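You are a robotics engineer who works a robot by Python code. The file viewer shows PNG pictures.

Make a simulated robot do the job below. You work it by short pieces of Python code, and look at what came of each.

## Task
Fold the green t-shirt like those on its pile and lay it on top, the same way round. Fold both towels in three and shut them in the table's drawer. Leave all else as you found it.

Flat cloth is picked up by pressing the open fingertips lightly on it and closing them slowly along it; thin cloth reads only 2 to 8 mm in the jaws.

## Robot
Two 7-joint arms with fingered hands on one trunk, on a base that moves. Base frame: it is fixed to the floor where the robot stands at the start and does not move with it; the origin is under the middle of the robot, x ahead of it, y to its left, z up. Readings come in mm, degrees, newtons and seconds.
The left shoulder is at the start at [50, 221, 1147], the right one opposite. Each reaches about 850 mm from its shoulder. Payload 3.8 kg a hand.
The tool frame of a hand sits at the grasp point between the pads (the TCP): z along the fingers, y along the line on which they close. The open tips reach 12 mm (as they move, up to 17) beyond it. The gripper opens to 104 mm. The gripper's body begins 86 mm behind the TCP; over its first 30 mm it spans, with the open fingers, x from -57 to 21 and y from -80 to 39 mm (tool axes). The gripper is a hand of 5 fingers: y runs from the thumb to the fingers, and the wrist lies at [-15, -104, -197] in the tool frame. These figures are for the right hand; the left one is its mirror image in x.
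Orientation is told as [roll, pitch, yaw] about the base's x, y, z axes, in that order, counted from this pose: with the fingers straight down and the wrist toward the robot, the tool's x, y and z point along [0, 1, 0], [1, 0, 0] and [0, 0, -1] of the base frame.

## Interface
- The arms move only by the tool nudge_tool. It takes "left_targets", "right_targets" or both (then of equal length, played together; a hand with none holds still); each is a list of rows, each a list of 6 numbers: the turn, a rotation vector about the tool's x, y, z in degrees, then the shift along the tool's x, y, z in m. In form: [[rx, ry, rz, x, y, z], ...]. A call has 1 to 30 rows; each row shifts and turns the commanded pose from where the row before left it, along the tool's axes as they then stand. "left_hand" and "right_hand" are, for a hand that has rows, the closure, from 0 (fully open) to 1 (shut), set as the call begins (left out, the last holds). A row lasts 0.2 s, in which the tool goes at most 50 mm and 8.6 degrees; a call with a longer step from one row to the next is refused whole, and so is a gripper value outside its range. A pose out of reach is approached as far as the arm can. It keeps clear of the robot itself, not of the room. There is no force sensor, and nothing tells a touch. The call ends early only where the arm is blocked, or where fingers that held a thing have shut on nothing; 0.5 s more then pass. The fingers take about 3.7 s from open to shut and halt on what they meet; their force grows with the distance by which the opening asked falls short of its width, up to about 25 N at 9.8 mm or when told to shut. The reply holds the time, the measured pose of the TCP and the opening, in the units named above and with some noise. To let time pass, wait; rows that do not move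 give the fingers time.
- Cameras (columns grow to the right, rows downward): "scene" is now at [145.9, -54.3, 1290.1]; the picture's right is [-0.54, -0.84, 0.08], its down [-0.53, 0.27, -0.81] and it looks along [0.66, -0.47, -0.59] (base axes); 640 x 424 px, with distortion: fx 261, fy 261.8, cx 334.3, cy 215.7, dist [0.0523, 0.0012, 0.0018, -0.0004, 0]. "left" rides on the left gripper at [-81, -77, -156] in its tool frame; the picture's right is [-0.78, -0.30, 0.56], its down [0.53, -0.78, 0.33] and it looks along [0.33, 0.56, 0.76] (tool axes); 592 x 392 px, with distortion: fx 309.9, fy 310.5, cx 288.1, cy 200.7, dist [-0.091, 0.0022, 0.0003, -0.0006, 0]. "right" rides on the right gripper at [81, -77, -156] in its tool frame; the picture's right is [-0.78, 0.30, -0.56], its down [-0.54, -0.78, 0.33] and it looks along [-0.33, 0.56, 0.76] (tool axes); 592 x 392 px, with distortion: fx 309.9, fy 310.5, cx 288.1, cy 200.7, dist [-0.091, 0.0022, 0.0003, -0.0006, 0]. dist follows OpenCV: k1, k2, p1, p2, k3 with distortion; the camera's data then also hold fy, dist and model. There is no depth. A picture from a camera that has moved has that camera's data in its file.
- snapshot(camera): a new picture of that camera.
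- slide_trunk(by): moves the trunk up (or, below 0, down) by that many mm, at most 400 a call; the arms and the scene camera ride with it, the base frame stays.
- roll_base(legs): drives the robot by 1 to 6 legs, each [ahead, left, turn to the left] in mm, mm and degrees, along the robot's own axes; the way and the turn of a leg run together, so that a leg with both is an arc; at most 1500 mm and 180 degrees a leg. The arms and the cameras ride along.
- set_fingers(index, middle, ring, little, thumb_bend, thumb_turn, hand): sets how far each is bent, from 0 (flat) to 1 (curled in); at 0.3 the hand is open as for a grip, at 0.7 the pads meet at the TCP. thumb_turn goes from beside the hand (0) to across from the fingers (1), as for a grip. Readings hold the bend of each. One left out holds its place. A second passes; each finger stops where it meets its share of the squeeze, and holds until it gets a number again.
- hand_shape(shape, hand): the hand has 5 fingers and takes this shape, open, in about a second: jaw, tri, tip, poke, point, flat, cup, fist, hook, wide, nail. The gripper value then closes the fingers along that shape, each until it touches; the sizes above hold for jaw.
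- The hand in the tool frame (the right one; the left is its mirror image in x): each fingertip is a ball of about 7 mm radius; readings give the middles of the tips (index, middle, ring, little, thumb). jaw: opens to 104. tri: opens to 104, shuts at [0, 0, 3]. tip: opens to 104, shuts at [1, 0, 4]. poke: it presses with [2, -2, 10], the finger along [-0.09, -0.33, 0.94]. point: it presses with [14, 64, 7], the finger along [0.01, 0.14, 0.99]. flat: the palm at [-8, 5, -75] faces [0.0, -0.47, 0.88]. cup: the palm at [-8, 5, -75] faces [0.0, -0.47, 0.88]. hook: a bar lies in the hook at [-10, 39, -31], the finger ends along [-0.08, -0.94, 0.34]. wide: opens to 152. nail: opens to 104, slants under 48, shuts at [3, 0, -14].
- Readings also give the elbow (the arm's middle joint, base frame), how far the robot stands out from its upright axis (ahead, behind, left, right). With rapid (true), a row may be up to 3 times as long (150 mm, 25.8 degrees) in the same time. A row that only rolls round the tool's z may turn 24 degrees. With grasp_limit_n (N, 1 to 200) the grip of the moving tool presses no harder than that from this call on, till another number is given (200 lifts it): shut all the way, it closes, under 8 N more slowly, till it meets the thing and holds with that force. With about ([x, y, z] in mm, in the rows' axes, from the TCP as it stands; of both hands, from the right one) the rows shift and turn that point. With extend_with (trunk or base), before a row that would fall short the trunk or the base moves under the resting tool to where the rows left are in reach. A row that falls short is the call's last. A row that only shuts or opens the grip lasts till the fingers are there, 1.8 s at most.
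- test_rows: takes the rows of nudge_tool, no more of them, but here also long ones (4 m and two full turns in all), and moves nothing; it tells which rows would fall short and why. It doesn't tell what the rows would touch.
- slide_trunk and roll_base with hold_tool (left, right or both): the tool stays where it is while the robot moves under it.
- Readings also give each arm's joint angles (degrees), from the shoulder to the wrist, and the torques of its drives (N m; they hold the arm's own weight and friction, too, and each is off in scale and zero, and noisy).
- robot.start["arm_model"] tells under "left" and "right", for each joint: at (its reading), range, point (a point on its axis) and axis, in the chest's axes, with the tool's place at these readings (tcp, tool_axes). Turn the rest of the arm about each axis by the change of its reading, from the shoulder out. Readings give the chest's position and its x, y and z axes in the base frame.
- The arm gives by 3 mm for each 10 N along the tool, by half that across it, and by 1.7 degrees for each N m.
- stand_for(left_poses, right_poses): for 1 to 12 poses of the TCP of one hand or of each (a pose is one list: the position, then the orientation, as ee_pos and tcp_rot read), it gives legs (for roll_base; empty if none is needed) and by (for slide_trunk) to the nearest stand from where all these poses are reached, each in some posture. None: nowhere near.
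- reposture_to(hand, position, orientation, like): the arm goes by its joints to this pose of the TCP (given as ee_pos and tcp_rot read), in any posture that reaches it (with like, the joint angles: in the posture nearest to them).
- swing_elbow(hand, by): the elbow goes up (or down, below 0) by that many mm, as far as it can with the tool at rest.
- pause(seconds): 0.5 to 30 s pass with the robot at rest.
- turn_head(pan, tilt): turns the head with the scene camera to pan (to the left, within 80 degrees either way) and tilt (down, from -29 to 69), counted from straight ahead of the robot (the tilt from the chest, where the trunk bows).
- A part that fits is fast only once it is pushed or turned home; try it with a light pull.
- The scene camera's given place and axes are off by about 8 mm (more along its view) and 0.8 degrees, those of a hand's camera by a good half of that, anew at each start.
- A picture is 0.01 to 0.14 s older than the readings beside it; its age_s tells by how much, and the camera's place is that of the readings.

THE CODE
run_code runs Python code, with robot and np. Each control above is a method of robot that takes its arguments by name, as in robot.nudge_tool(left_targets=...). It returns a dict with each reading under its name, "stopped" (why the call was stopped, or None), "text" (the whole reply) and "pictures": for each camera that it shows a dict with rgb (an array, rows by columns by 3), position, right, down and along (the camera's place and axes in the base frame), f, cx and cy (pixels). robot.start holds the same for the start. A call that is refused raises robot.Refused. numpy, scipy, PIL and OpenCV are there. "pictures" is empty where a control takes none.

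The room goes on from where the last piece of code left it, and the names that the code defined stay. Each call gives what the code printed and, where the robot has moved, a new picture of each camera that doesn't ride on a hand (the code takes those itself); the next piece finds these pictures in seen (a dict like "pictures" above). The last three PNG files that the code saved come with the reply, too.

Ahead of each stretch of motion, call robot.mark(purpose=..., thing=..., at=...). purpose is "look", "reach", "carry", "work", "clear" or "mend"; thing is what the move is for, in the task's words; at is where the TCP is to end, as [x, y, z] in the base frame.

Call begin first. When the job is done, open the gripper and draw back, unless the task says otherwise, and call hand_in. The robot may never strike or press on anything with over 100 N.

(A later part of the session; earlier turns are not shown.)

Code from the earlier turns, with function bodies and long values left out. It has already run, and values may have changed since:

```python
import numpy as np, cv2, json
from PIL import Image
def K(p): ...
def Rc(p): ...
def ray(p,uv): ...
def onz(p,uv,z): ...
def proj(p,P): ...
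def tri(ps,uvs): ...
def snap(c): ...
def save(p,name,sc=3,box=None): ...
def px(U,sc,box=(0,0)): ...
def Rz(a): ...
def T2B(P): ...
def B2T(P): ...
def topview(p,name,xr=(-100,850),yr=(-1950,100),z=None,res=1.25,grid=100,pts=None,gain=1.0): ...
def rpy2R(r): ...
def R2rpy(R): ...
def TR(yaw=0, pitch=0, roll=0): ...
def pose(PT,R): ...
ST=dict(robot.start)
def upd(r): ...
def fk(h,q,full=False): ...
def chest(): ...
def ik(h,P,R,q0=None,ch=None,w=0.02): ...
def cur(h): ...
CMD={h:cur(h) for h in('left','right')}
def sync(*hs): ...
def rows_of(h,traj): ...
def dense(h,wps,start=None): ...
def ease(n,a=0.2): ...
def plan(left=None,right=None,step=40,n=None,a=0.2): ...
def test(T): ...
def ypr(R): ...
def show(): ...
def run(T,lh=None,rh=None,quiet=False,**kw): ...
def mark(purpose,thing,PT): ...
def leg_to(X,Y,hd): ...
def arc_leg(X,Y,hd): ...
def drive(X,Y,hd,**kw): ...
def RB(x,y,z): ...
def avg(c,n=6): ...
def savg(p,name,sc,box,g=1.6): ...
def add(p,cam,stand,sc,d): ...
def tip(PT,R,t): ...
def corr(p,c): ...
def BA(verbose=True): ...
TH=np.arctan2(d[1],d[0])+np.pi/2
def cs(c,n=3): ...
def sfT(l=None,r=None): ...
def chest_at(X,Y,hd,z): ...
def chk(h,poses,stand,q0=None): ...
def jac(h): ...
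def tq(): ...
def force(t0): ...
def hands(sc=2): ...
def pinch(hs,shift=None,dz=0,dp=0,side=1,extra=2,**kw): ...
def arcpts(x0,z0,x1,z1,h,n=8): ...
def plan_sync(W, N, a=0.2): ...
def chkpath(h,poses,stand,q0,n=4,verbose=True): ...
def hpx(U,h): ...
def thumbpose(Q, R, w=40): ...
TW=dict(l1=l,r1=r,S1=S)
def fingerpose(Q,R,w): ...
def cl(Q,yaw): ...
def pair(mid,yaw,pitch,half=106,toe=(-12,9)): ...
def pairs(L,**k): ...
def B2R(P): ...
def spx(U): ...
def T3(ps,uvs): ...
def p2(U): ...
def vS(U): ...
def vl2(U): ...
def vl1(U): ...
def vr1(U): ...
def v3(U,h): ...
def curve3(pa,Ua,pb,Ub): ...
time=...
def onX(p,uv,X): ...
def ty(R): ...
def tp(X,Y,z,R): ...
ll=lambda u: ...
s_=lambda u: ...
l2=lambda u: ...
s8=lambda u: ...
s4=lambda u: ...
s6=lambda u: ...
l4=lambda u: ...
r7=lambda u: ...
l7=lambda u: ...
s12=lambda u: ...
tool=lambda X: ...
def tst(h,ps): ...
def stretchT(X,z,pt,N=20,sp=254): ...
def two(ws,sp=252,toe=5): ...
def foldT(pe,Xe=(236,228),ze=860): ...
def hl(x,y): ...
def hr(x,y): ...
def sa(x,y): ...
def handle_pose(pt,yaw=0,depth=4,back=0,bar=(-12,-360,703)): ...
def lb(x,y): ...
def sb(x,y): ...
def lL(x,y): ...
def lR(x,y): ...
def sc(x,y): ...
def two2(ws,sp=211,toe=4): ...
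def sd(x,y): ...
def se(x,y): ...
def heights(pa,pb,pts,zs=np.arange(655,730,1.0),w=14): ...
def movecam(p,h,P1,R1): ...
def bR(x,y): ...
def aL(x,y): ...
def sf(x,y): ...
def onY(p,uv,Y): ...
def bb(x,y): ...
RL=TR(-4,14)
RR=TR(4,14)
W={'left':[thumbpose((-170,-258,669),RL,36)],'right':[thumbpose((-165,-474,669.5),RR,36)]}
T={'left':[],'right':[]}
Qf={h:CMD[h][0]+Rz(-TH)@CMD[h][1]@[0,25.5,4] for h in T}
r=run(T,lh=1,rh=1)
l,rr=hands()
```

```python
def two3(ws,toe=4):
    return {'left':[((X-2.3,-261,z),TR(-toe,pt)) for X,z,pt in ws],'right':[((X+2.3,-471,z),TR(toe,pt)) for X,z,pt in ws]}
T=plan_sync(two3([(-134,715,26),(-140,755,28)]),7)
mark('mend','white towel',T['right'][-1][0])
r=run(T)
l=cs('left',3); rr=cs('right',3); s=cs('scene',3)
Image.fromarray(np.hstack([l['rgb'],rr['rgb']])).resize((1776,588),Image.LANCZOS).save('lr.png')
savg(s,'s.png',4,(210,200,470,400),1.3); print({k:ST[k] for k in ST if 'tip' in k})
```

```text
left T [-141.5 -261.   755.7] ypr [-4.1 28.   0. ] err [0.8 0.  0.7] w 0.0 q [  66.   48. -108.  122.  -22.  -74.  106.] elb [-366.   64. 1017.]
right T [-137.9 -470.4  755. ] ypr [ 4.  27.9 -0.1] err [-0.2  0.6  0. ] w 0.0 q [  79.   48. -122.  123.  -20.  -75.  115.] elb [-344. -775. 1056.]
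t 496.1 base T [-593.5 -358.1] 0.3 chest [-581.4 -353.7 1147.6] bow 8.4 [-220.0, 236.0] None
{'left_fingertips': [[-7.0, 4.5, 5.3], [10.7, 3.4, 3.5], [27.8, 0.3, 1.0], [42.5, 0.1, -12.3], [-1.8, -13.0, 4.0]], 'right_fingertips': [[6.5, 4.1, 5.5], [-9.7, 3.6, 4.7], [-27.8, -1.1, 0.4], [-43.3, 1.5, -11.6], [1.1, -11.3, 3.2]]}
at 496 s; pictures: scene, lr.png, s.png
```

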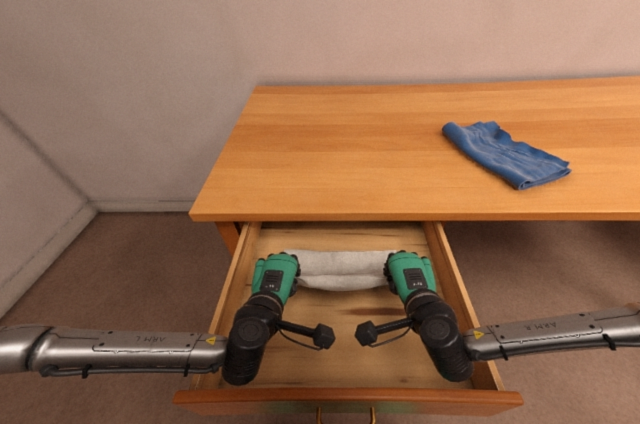

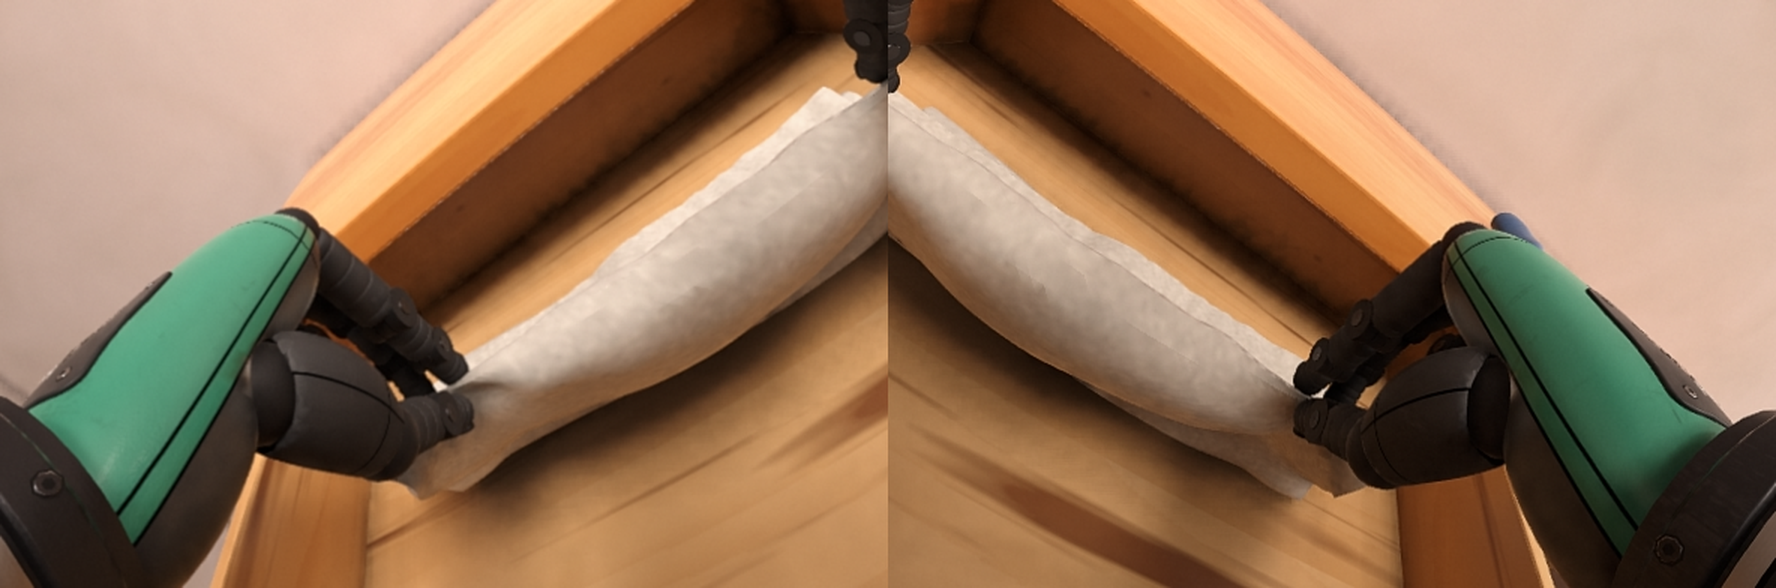

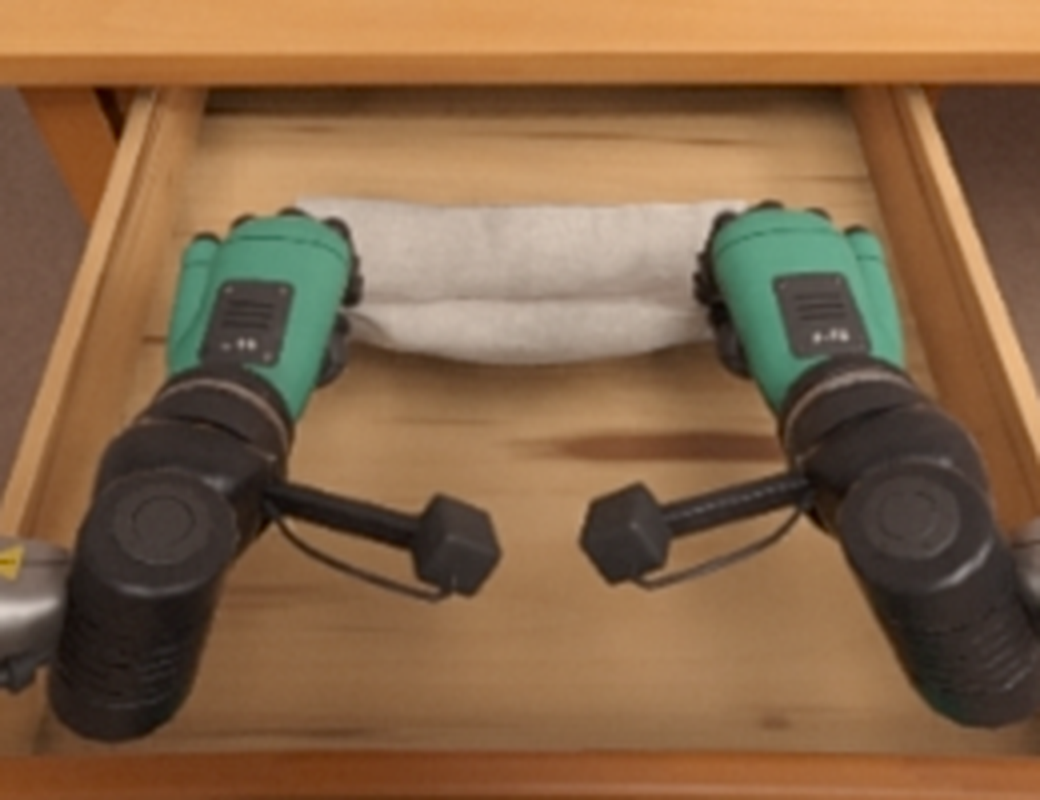

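```python
T=plan_sync(two3([(-115,810,22),(-70,865,14)]),9)
r=run(T)
time.sleep(2.0)
l=cs('left',3); rr=cs('right',3); s=cs('scene',3)
Image.fromarray(np.hstack([l['rgb'],rr['rgb']])).resize((1776,588),Image.LANCZOS).save('lr.png')
savg(s,'s.png',4,(210,150,470,330),1.3); print({k:ST[k] for k in ST if 'tip' in k})
```

```text
left T [ -71.6 -261.   865.9] ypr [-4.  14.1 -0. ] err [ 0.7 -0.   0.9] w 0.0 q [ 85.  48. -96. 121.  22. -69.  84.] elb [-335.   68. 1089.]
right T [ -67.4 -470.   865.9] ypr [ 4.  14.2  0.1] err [0.3 1.  0.9] w 0.0 q [ 100.   51. -112.  122.   25.  -63.   92.] elb [-335. -784. 1137.]
t 498.4 base T [-593.5 -358.1] 0.3 chest [-581.1 -353.8 1147.1] bow 8.5 [-220.0, 236.0] None
{'left_fingertips': [[-6.6, 3.9, 4.2], [10.7, 3.4, 3.5], [27.8, 0.3, 1.0], [42.5, 0.1, -12.3], [-1.8, -13.0, 4.0]], 'right_fingertips': [[6.0, 2.9, 4.7], [-9.7, 3.6, 4.7], [-27.8, -1.1, 0.4], [-43.3, 1.5, -11.6], [0.5, -12.5, 2.2]]}
at 501 s; pictures: scene, lr.png, s.png
```

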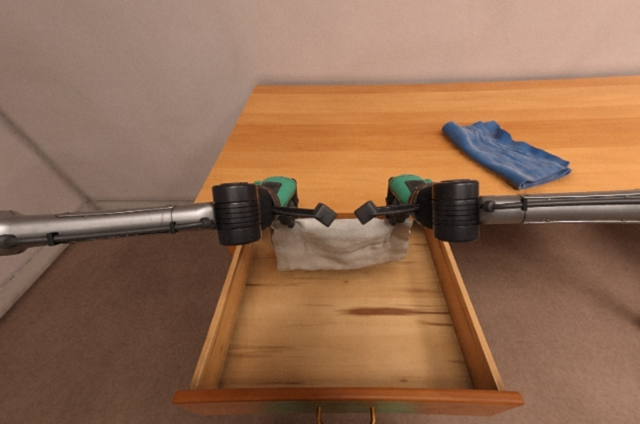

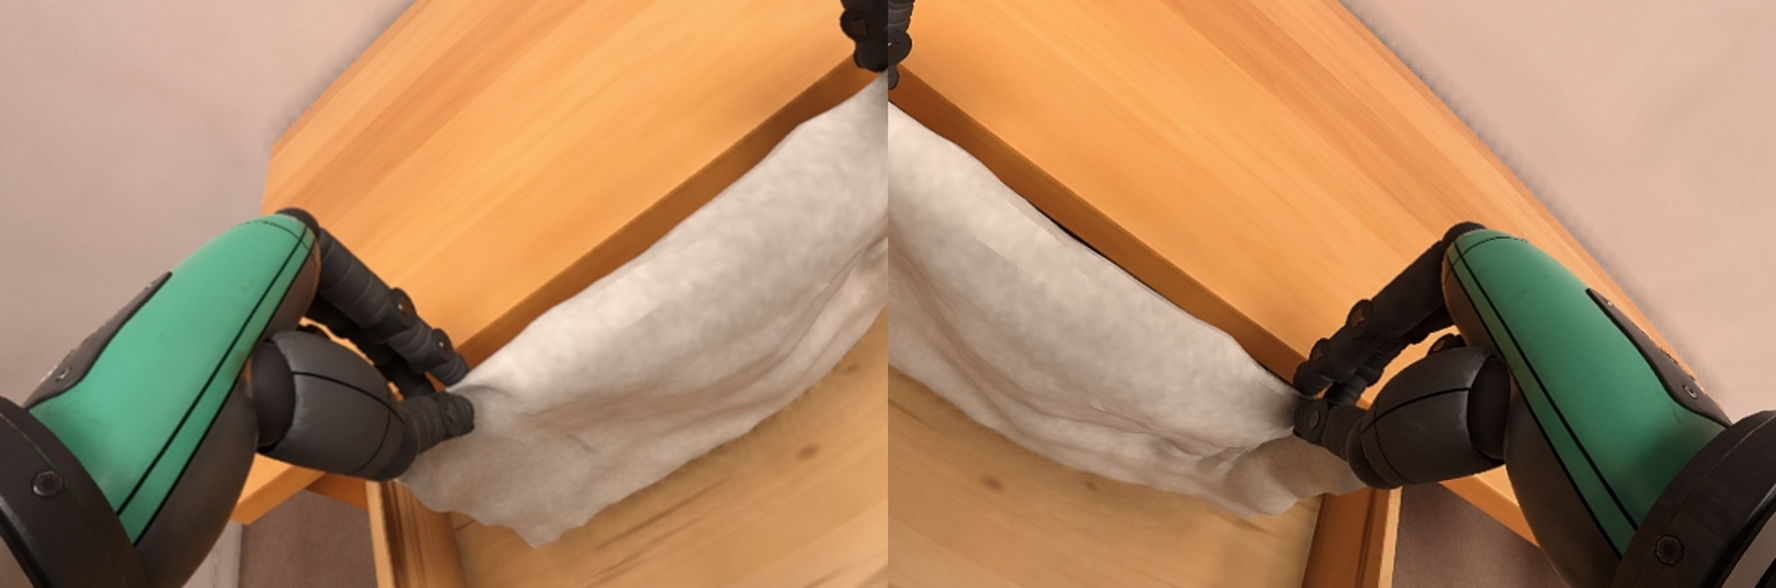

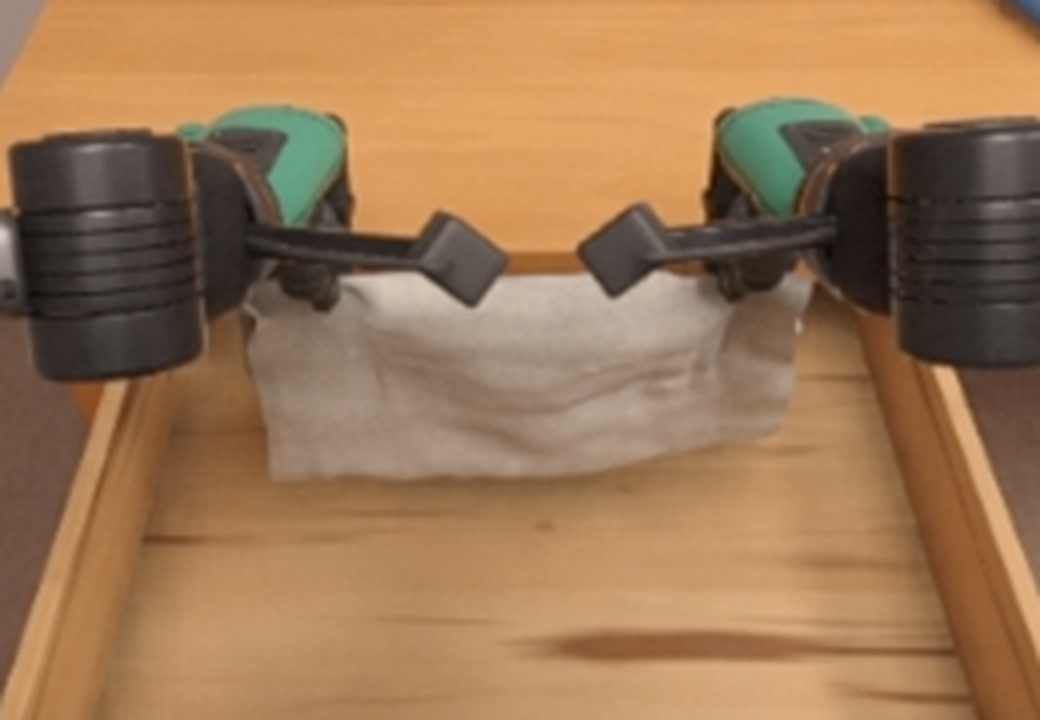

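```python
time.sleep(1.5)
l=cs('left',6); rr=cs('right',6); s=cs('scene',6); TW['h2']=(s,l,rr)
savg(l,'a.png',3,(250,130,592,392),1.2); savg(rr,'b.png',3,(0,130,342,392),1.2); savg(s,'s.png',6,(255,200,435,290),1.4)
```

```text
at 502 s; pictures: a.png, b.png, s.png
```

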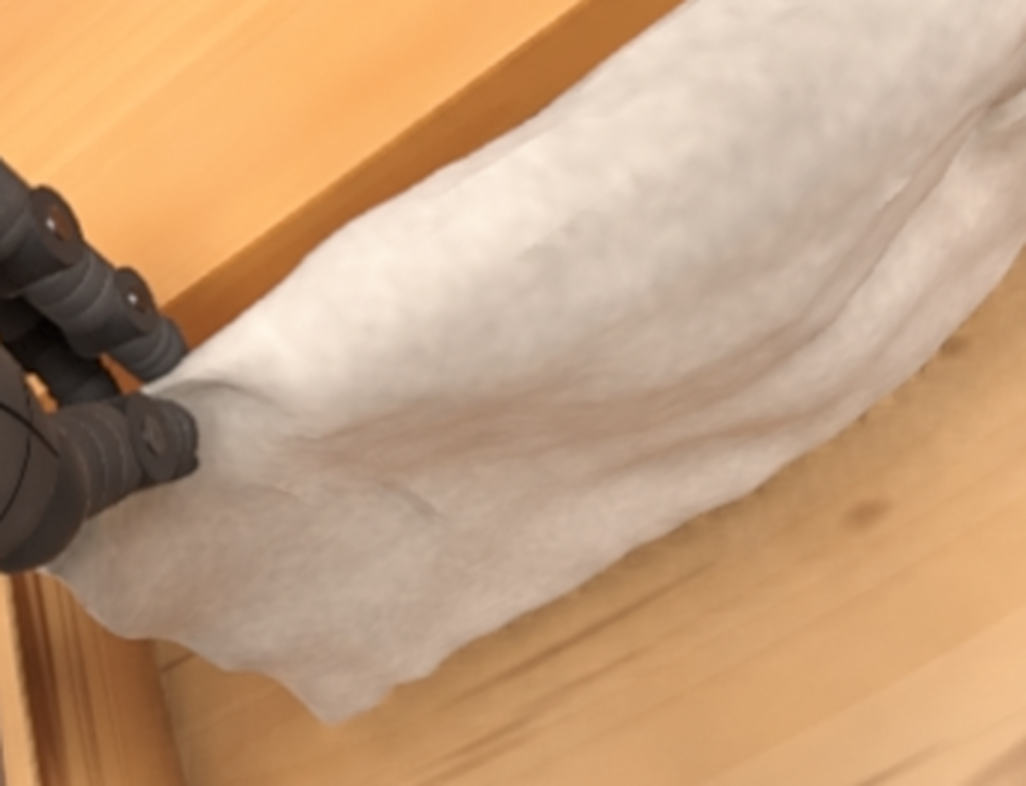

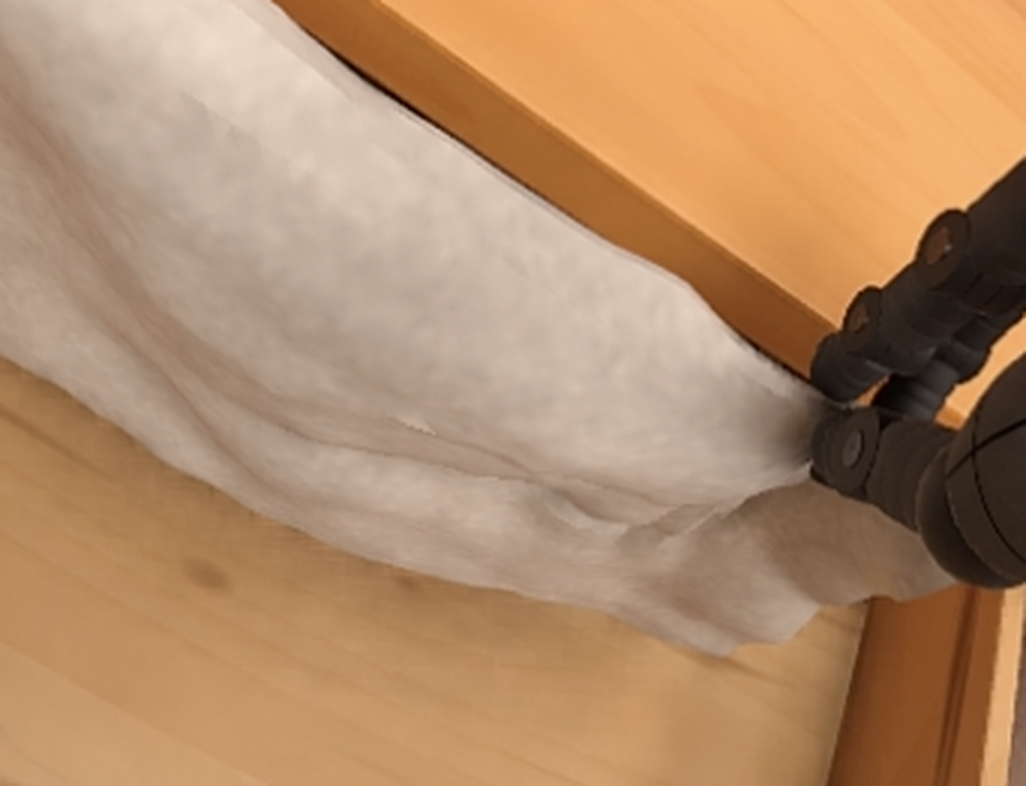

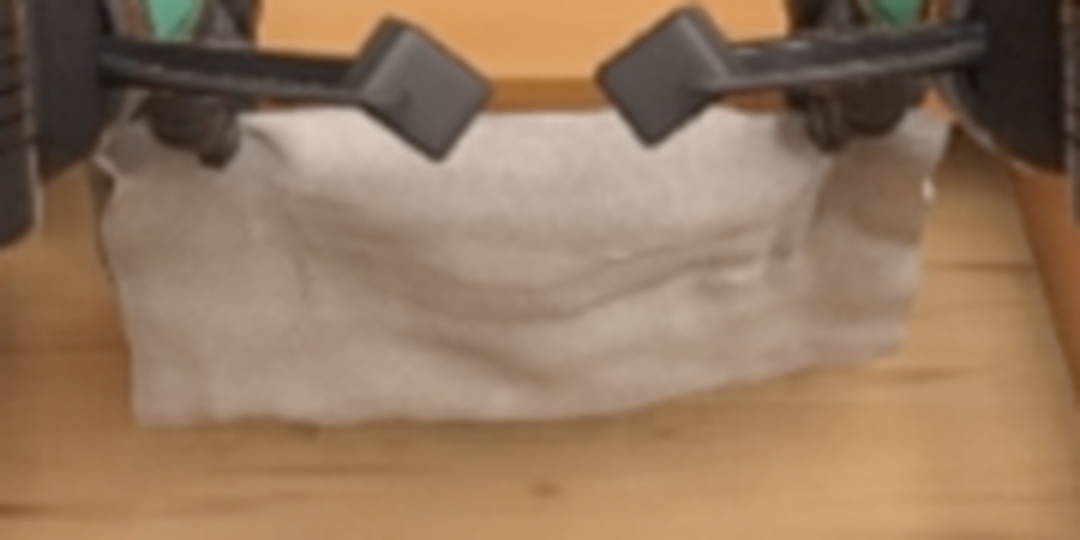

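```python
def a3(x,y): return (250+x/3-0.33,130+y/3-0.33)
def b3(x,y): return (x/3-0.33,130+y/3-0.33)
def s6(x,y): return (255+x/6-0.42,200+y/6-0.42)
print(T3([l,s],[a3(333,722),s6(138,424)]),T3([rr,s],[b3(728,654),s6(900,350)]))
Sx=[s6(138,424),s6(350,422),s6(560,418),s6(700,392),s6(820,364),s6(900,350)]
curve3(l,np.array([a3(450,655),a3(600,570),a3(750,490),a3(900,385),a3(1010,268)]),s,Sx)
curve3(rr,np.array([b3(10,362),b3(170,465),b3(350,553),b3(560,604)]),s,Sx)
print('L-R'); curve3(l,np.array([a3(600,570),a3(750,490),a3(900,385),a3(1010,268)]),rr,[b3(0,355),b3(170,465),b3(350,553),b3(560,604),b3(728,654)])
```

```text
(array([ -92.4, -208.3,  693.7]), [0.4, 0.4]) (array([ -61.4, -527.8,  703.5]), [3.4, 3.4])
[ -88. -250.  685.] 27 0.3
[ -87. -305.  685.] 61 0.2
[ -91. -355.  693.] 92 0.3
[ -91. -403.  700.] 123 0.3
[ -81. -446.  701.] 150 0.2
[ -83. -296.  678.] 56 0.1
[ -86. -351.  686.] 90 0.3
[ -84. -408.  691.] 125 0.2
[ -64. -475.  684.] 166 0.1
L-R
[ -49. -295.  571.] 24 0.0
[ -96. -353.  712.] 49 1.4
[-136. -371.  838.] 48 1.3
[-149. -376.  885.] 45 0.0
at 502 s; pictures: none, as the robot has not moved
```

```python
T=plan_sync(two3([(-36,862,13),(-25,852,13),(-32,840,13),(-60,832,14),(-96,820,15)]),16,0.2)
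r=robot.test_rows(**{h+'_targets':rows_of(h,T[h]+[two3([(-180,752,14)])[h][0],two3([(-232,700,10)])[h][0]]) for h in T}); print(r['text'][:300].split('\n')[0])
if 'every row' in r['text']:
    mark('mend','white towel',(-230,-471,700))
    r=run(T)
    l=cs('left',3); rr=cs('right',3); s=cs('scene',3)
    Image.fromarray(np.hstack([l['rgb'],rr['rgb']])).resize((1776,588),Image.LANCZOS).save('lr.png')
    savg(s,'s.png',6,(255,210,435,310),1.4)
```

```text
every row is in reach
left T [ -97.5 -260.4  820.1] ypr [-3.9 14.7 -0. ] err [0.8 0.6 0.1] w 0.0 q [ 78.  49. -98. 123.  12. -70.  89.] elb [-345.   69. 1064.]
right T [ -93.4 -470.2  819.7] ypr [ 3.9 15.   0. ] err [ 0.3  0.8 -0.3] w 0.0 q [  94.   51. -115.  124.   14.  -64.   98.] elb [-337. -784. 1112.]
t 505.3 base T [-593.5 -358.1] 0.3 chest [-581.2 -353.9 1147.8] bow 8.4 [-220.0, 236.0] None
at 506 s; pictures: scene, lr.png, s.png
```

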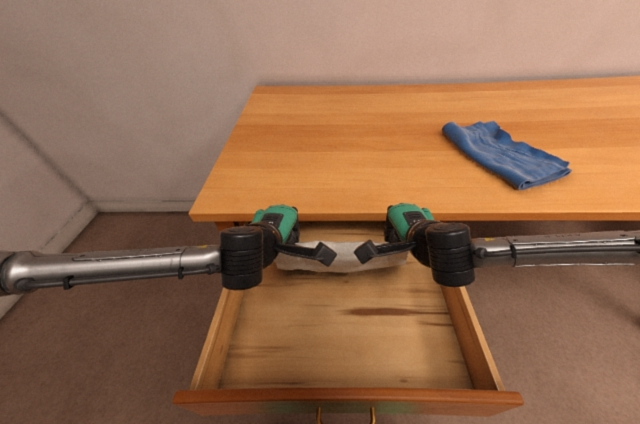

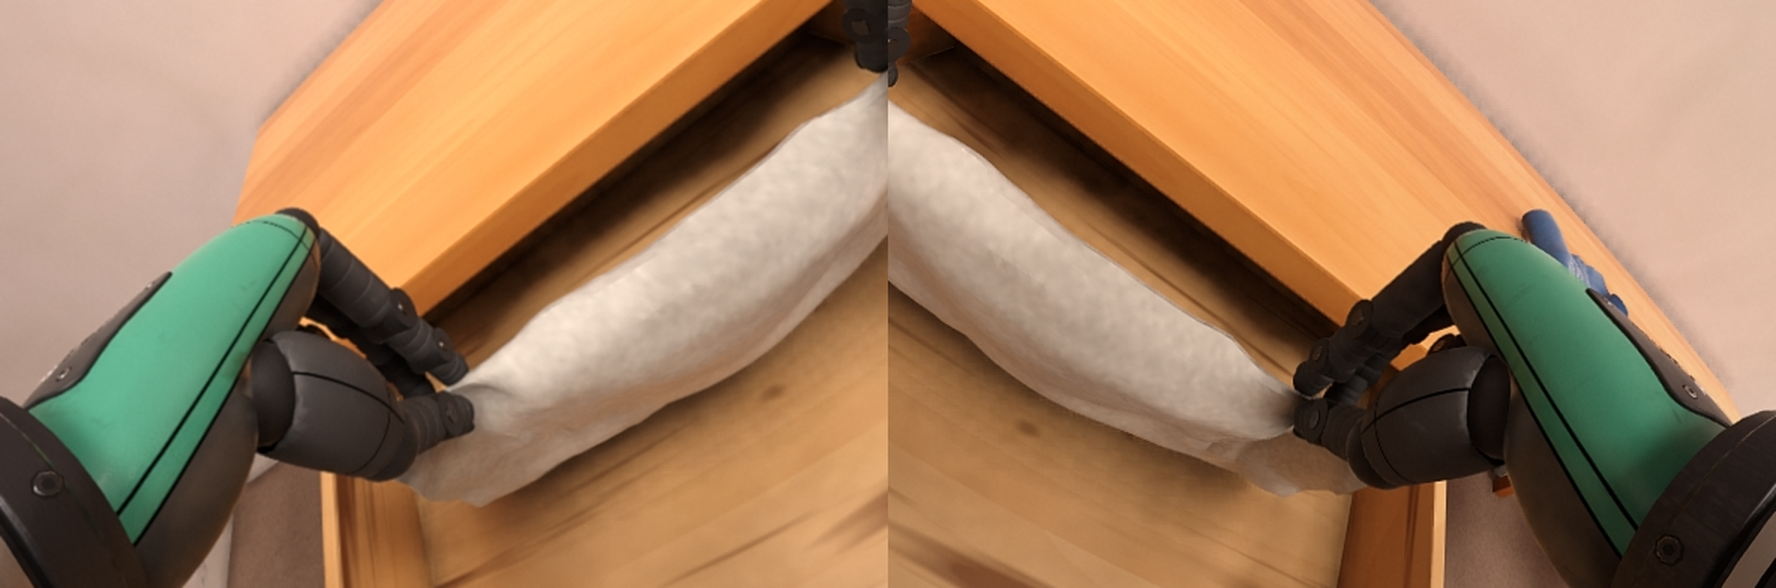

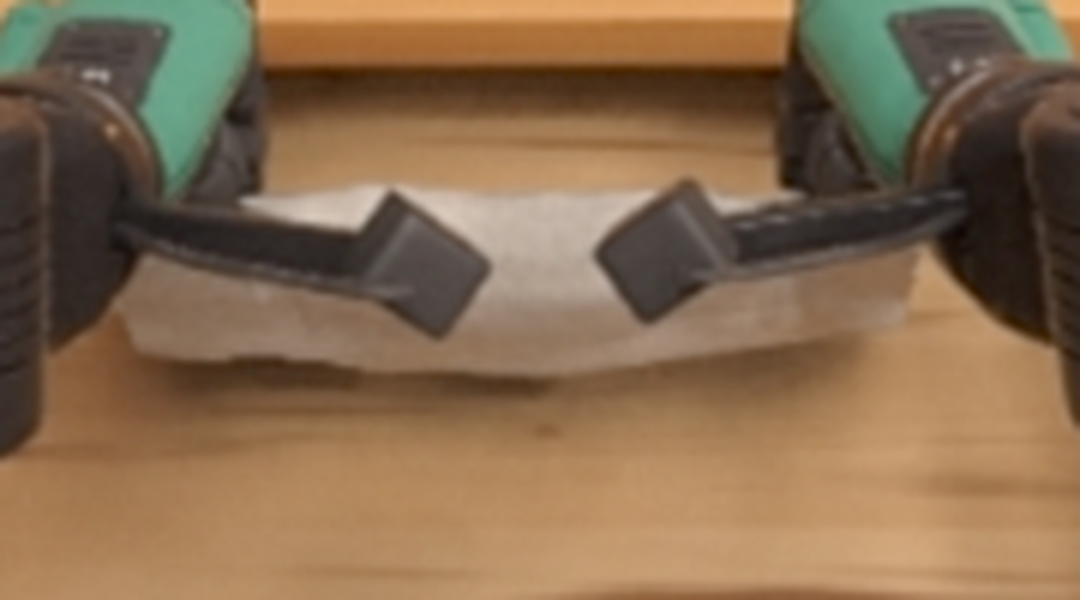

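```python
T=plan_sync(two3([(-142,801,15),(-192,762,12),(-240,706,8)]),13,0.2)
r=robot.test_rows(**{h+'_targets':rows_of(h,T[h]) for h in T}); print(r['text'][:300].split('\n')[0])
if 'every row' in r['text']:
    r=run(T)
    l=cs('left',6); rr=cs('right',6); s=cs('scene',3)
    Image.fromarray(np.hstack([l['rgb'],rr['rgb']])).resize((1776,588),Image.LANCZOS).save('lr.png')
    savg(s,'s.png',4,(210,220,470,420),1.3)
```

```text
every row is in reach
left T [-241.8 -261.   706.3] ypr [-4.2  8.1 -0.2] err [0.5 0.  0.3] w 0.0 q [  64.   49. -111.  129.   -7.  -76.  102.] elb [-376.   71. 1010.]
right T [-238.1 -470.7  705.8] ypr [4.  8.2 0.2] err [-0.4  0.3 -0.2] w 0.0 q [  77.   50. -125.  130.   -6.  -74.  111.] elb [-354. -782. 1048.]
t 508.9 base T [-593.5 -358.1] 0.3 chest [-580.7 -353.8 1146.2] bow 8.5 [-220.0, 236.0] None
at 509 s; pictures: scene, lr.png, s.png
```

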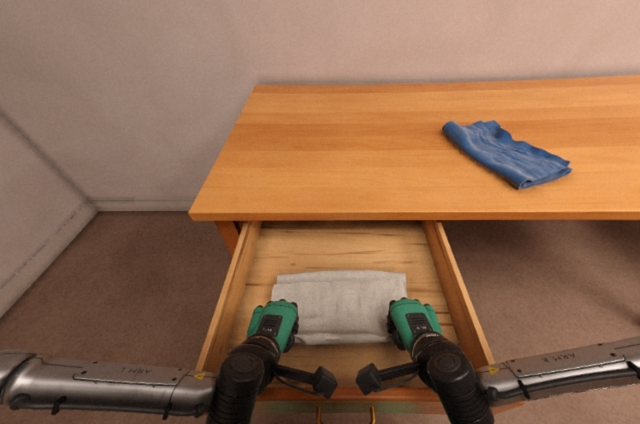

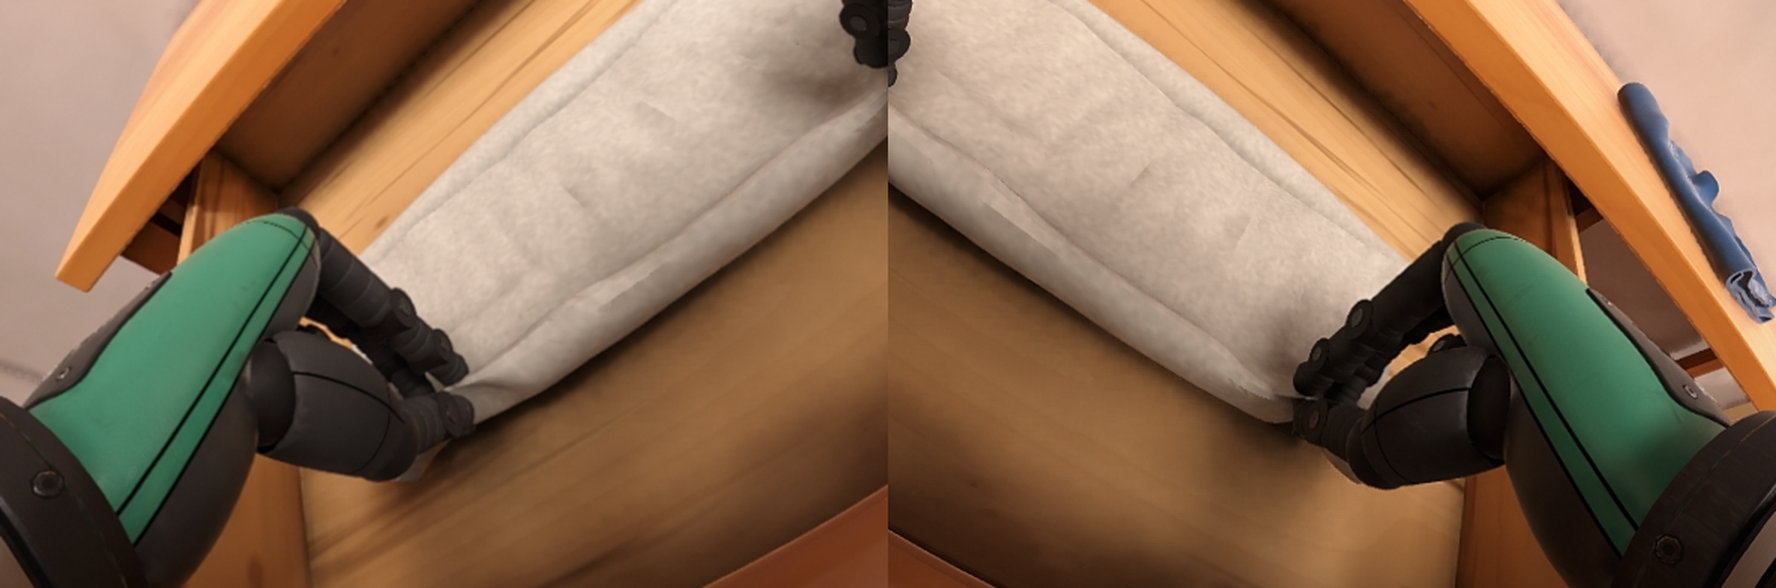

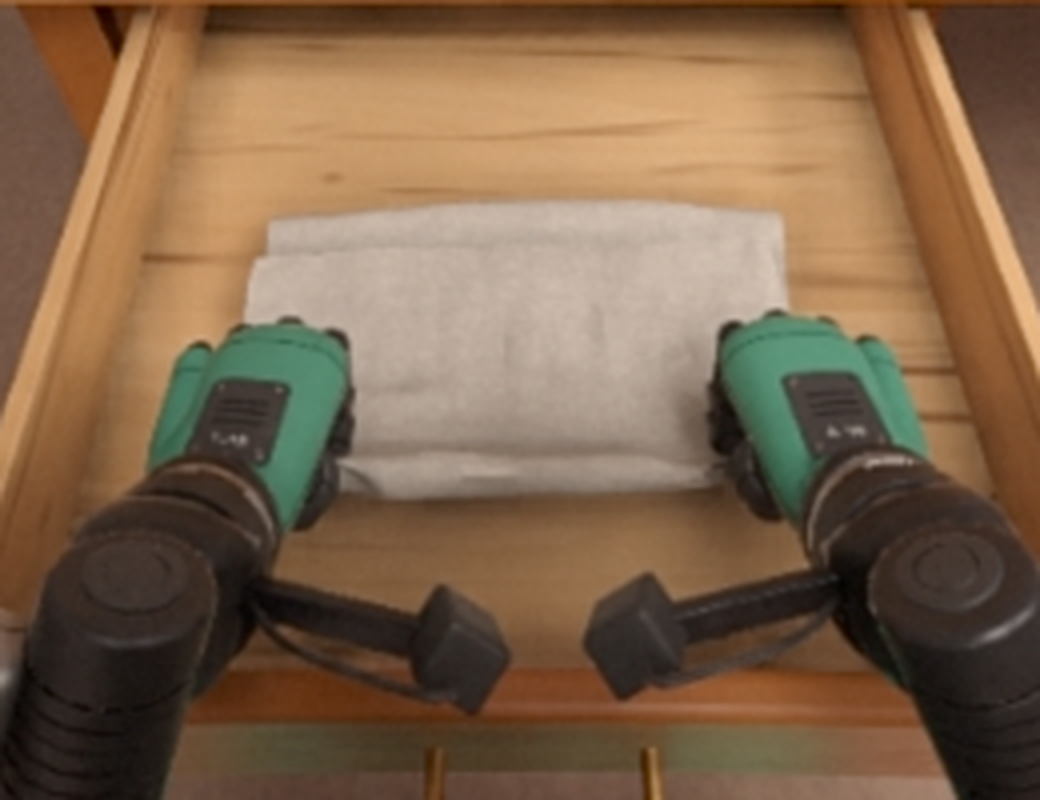

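```python
T=plan_sync(two3([(-240,699,8)]),2); r=run(T,quiet=True)
rows=two3([(-239,699,7),(-238,699,6),(-237,700,5),(-236,701,5),(-236,704,5),(-234,714,5),(-228,728,6),(-212,738,9),(-192,740,12),(-180,738,14)])
T={h:[(np.array(p,float),R) for p,R in rows[h]] for h in rows}
mark('clear','white towel',T['right'][-1][0])
r=run(T,lh=1-30/104,rh=1-30/104)
l=cs('left',8); rr=cs('right',8); s=cs('scene',4)
Image.fromarray(np.hstack([l['rgb'],rr['rgb']])).resize((1776,588),Image.LANCZOS).save('lr.png')
savg(s,'s.png',4,(210,220,470,420),1.3)
for Y in(-320,-367,-410):
    print(Y,[(X,int(a),b) for X,(a,b) in zip(range(-245,-84,20),heights(l,rr,[(X,Y) for X in range(-245,-84,20)],zs=np.arange(658,704,1.0),w=9))])
```

```text
left T [-181.4 -260.6  738.7] ypr [-4.1 14.  -0.2] err [0.9 0.4 0.7] w 31.9 q [  67.   49. -107.  126.   -6.  -73.  100.] elb [-366.   70. 1024.]
right T [-178.2 -470.6  738.1] ypr [ 4.1 13.9  0.1] err [-0.5  0.4  0.1] w 29.6 q [  82.   50. -122.  128.   -4.  -71.  109.] elb [-346. -782. 1067.]
t 512.2 base T [-593.5 -358.1] 0.3 chest [-581.2 -354.  1147. ] bow 8.5 [-220.0, 236.0] None
-320 [(-245, 658, 0.0), (-225, 692, 0.15), (-205, 681, 0.25), (-185, 674, 0.7), (-165, 677, 0.7), (-145, 675, 0.84), (-125, 702, 0.62), (-105, 680, 0.82), (-85, 693, 0.85)]
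-367 [(-245, 676, 0.42), (-225, 692, 0.4), (-205, 677, 0.49), (-185, 681, 0.61), (-165, 680, 0.55), (-145, 678, 0.58), (-125, 703, 0.77), (-105, 682, 0.87), (-85, 687, 0.92)]
-410 [(-245, 665, 0.29), (-225, 659, 0.29), (-205, 677, 0.62), (-185, 679, 0.54), (-165, 680, 0.77), (-145, 678, 0.69), (-125, 703, 0.86), (-105, 682, 0.9), (-85, 687, 0.9)]
at 512 s; pictures: scene, lr.png, s.png
```

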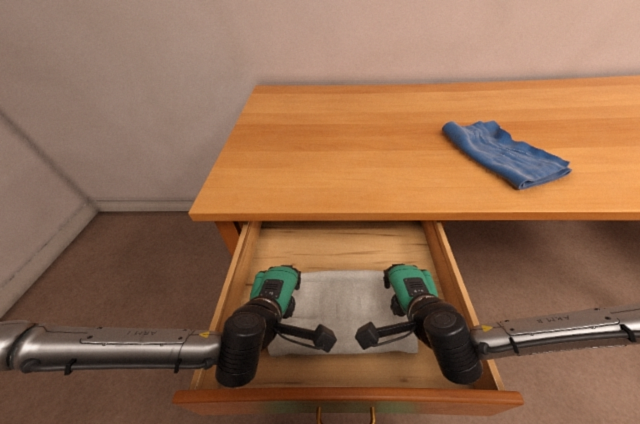

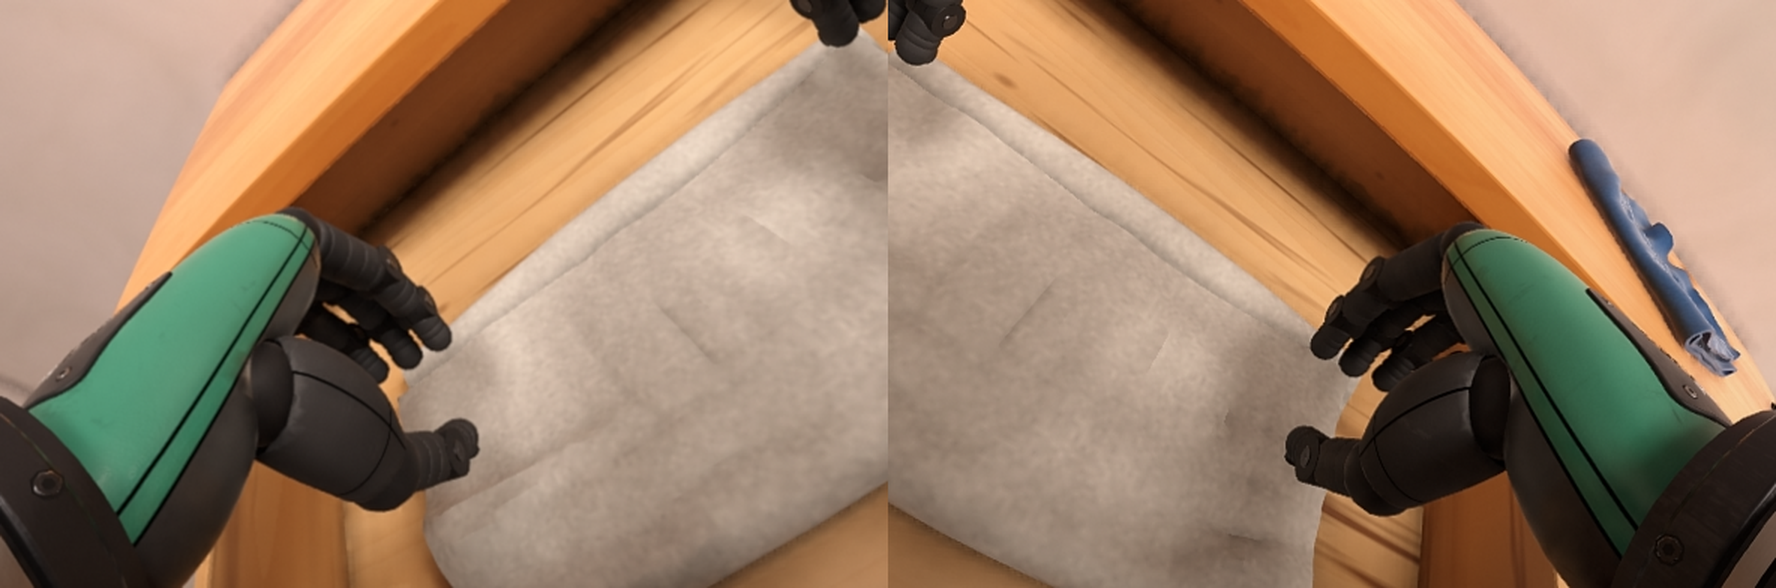

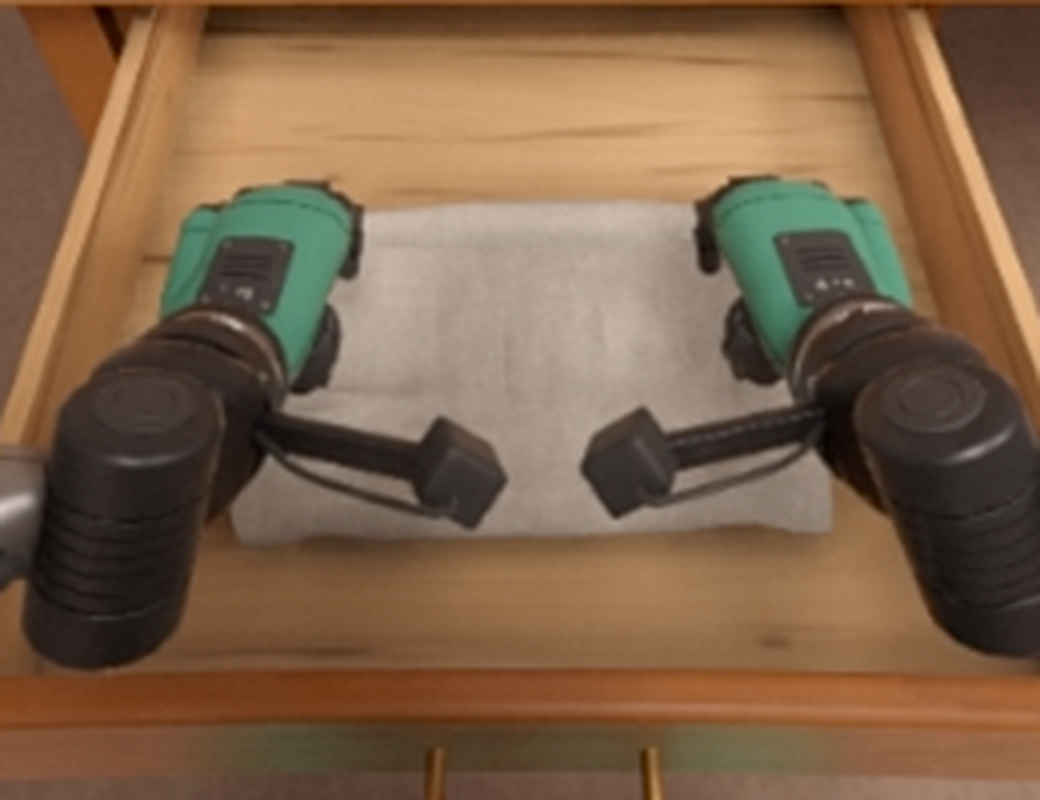

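```python
def sg_(x,y): return (210+x/4-0.375,220+y/4-0.375)
print('near',B2T(onz(s,np.array([sg_(243,545),sg_(400,537),sg_(560,534),sg_(720,527),sg_(830,531)]),668)).round(0).tolist())
print('far',B2T(onz(s,np.array([sg_(270,221),sg_(380,211),sg_(540,202),sg_(690,204),sg_(780,213)]),677)).round(0).tolist())
print('edge L',B2T(onz(l,np.array([lL(408,378),lL(480,330),lL(600,248),lL(720,155),lL(810,75)]),679)).round(0).tolist())
print('edge R',B2T(onz(rr,np.array([lR(950,103),lR(1090,207),lR(1200,285),lR(1290,340)]),679)).round(0).tolist())
```

```text
near [[-275.0, -219.0, 668.0], [-272.0, -298.0, 668.0], [-270.0, -380.0, 668.0], [-267.0, -462.0, 668.0], [-268.0, -518.0, 668.0]]
far [[-96.0, -205.0, 677.0], [-89.0, -274.0, 677.0], [-83.0, -375.0, 677.0], [-85.0, -469.0, 677.0], [-91.0, -525.0, 677.0]]
edge L [[-111.0, -211.0, 679.0], [-113.0, -268.0, 679.0], [-116.0, -349.0, 679.0], [-113.0, -426.0, 679.0], [-106.0, -490.0, 679.0]]
edge R [[-113.0, -253.0, 679.0], [-114.0, -339.0, 679.0], [-113.0, -409.0, 679.0], [-107.0, -471.0, 679.0]]
at 512 s; pictures: none, as the robot has not moved
```

```python
rng=np.array(robot.start['arm_model']['left']['range'])
A_=np.array([120,-792,820.]); B_=np.array([338,-720,820.])
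seeds=[[50,40,-60,100,10,-60,60],[70,30,-60,80,20,-50,10],[60,50,-90,90,0,40,80],[60,20,-40,80,40,-70,-40],[50,30,-70,90,-30,-60,130]]
def best(h,P,R,st):
    ch=chest_at(*st); out=None
    for q0 in seeds:
        q,ep,er=ik(h,T2B(P),R,np.array(q0,float),ch,w=0.02)
        if ep<1.5 and er<0.7 and q[1]<85:
            m=min((q-rng[:,0]).min(),(rng[:,1]-q).min())
            if out is None or m>out[0]: out=(m,q)
    return out
res=[]
t0=time.time()
for mode,yw,pt,PL,PR,hds in(('std',-72,14,B_,A_,(-50,-35,-20,-5)),('mir',108,-14,A_,B_,(15,30,45,60))):
    for X in(-240,-320):
        for Y in(-880,-1000):
            for hd in hds:
                a=best('left',PL,TR(yw-4,pt),(X,Y,hd,1146)); b=best('right',PR,TR(yw+4,pt),(X,Y,hd,1146)) if a else None
                if a and b: print(mode,X,Y,hd,round(a[0]),a[1].round(0),round(b[0]),b[1].round(0))
print(time.time()-t0)
```

```text
mir -240 -880 30 3 [  80.   -3.  -92.   92.   67. -112.  168.] 34 [ 101.   33. -113.   69.  -60.   57.  123.]
mir -240 -880 45 3 [  77.  -19.  -93.   80.   60. -112.  156.] 40 [ 91.  62. -97.  87. -76.  60. 132.]
mir -240 -1000 30 7 [  84.   17.  -93.  101.   67. -108.  158.] 26 [  93.    3. -107.   29.  -56.   66.  116.]
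mir -240 -1000 45 3 [  76.   -2.  -87.   87.   54. -112.  144.] 35 [ 100.   37. -112.   64.  -61.   55.  130.]
mir -240 -1000 60 3 [  69.  -20.  -84.   73.   41. -112.  130.] 40 [ 52.  59. -42.  82.  82. -75. -40.]
mir -320 -880 30 3 [  77.  -13.  -85.   68.   56. -112.  152.] 29 [  93.   18. -104.   31.  -56.   70.  104.]
mir -320 -1000 45 5 [  71.  -18.  -75.   59.   37. -110.  127.] 20 [  91.   21. -103.   22.  -56.   70.  107.]
14.196402311325073
at 512 s; pictures: none, as the robot has not moved
```

```python
seeds=[[50,40,-60,80,10,-60,60],[70,30,-100,80,20,-80,-60],[60,50,-90,90,-60,50,100],[80,0,-90,70,60,-100,160]]
t0=time.time()
for mode,yw,pt,PL,PR,hds in(('std',-72,14,B_,A_,(-60,-45,-30)),('mir',108,-14,A_,B_,(30,45,60))):
    for cz in(1250,1340):
      for X,Y in((-240,-870),(-240,-980)):
            for hd in hds:
                a=best('left',PL,TR(yw-4,pt),(X,Y,hd,cz)); b=best('right',PR,TR(yw+4,pt),(X,Y,hd,cz))
                print(mode,cz,X,Y,hd,a and (round(a[0]),a[1].round(0)),b and (round(b[0]),b[1].round(0)))
print(time.time()-t0)
```

```text
std 1250 -240 -870 -60 None None
std 1250 -240 -870 -45 None None
std 1250 -240 -870 -30 (64, array([ 45.,  81., -81.,  80., -16.,  36.,  74.])) None
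std 1250 -240 -980 -60 None None
std 1250 -240 -980 -45 None None
std 1250 -240 -980 -30 (63, array([ 35.,  84., -77.,  68.,  -6.,  51.,  62.])) None
std 1340 -240 -870 -60 None None
std 1340 -240 -870 -45 (66, array([ 13.,  80., -74.,  68.,  24.,  41.,  40.])) None
std 1340 -240 -870 -30 (56, array([ 38.,  64., -83.,  58.,  -7.,  40.,  62.])) None
std 1340 -240 -980 -60 (41, array([-13.,  77., -90.,  48.,  66.,  74.,  25.])) None
std 1340 -240 -980 -45 (47, array([  3.,  77., -73.,  49.,  27.,  59.,  39.])) None
std 1340 -240 -980 -30 (38, array([   8.,   45.,    6.,   40.,  103.,  -72., -107.])) None
mir 1250 -240 -870 30 (10, array([  67.,   -7., -100.,   76.,   59.,  -99.,  162.])) (43, array([ 75.,  23., -96.,  45., -70.,  58., 111.]))
mir 1250 -240 -870 45 None (53, array([ 55.,  49., -66.,  69.,  89., -62., -57.]))
mir 1250 -240 -870 60 None (59, array([ 57.,  76., -82.,  85., 105., -47., -55.]))
mir 1250 -240 -980 30 (17, array([  71.,    9., -100.,   84.,   59.,  -96.,  155.])) None
mir 1250 -240 -980 45 (14, array([  70.,   -9., -102.,   70.,   57.,  -93.,  144.])) (39, array([ 74.,  27., -96.,  41., -69.,  56., 117.]))
mir 1250 -240 -980 60 None (57, array([ 53.,  55., -64.,  67.,  91., -58., -50.]))
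mir 1340 -240 -870 30 (10, array([  56.,  -13., -106.,   56.,   54.,  -88.,  155.])) None
mir 1340 -240 -870 45 None (43, array([ 61.,  37., -94.,  45., -65.,  48., 106.]))
mir 1340 -240 -870 60 None (64, array([ 33.,  60., -59.,  66.,  97., -48., -64.]))
mir 1340 -240 -980 30 (22, array([  61.,    3., -105.,   66.,   54.,  -85.,  150.])) None
mir 1340 -240 -980 45 (7, array([  58.,  -16., -107.,   48.,   53.,  -81.,  138.])) None
mir 1340 -240 -980 60 None (39, array([ 59.,  41., -93.,  41., -62.,  45., 111.]))
9.97622013092041
at 512 s; pictures: none, as the robot has not moved
```

```python
mark('work','white towel',(14,-472,681))
T=plan_sync(two2([(-181,-367,712,15),(-181,-367,698,15)]),6)
r=run(T,lh=1,rh=1,quiet=True)
T=plan_sync(two2([(-181,-367,679,16)]),3); r=run(T)
T=plan_sync(two2([(-120,-367,679.5,24),(-70,-367,680,30)]),10,0.15); r=run(T)
l=cs('left',4); rr=cs('right',4); s=cs('scene',3)
Image.fromarray(np.hstack([l['rgb'],rr['rgb']])).resize((1776,588),Image.LANCZOS).save('lr.png')
savg(s,'s.png',4,(210,200,470,400),1.3)
```

```text
left T [-180.2 -261.5  680.1] ypr [-4.1 16.2  0. ] err [0.8 0.  1.1] w 0.0 q [  62.   44. -110.  116.  -16.  -70.  106.] elb [-368.   53.  996.]
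right T [-181.  -471.7  680. ] ypr [ 4.1 16.   0. ] err [-0.   0.8  1. ] w 0.0 q [  74.   45. -124.  118.  -14.  -70.  116.] elb [-343. -764. 1034.]
t 515.0 base T [-593.5 -358.1] 0.3 chest [-581.4 -353.9 1146.7] bow 8.4 [-220.0, 236.0] None
left T [ -69.2 -261.2  681.2] ypr [-4.1 29.9  0.1] err [0.8 0.3 1.2] w 0.0 q [  63.   37. -108.   97.  -27.  -63.  115.] elb [-346.   22.  989.]
right T [ -69.6 -471.8  680.6] ypr [ 4.2 29.9 -0.2] err [0.4 0.7 0.6] w 0.0 q [  72.   38. -120.   98.  -25.  -64.  124.] elb [-327. -734. 1020.]
t 517.5 base T [-593.5 -358.1] 0.3 chest [-581.3 -353.9 1147.3] bow 8.4 [-220.0, 236.0] None
at 518 s; pictures: scene, lr.png, s.png
```

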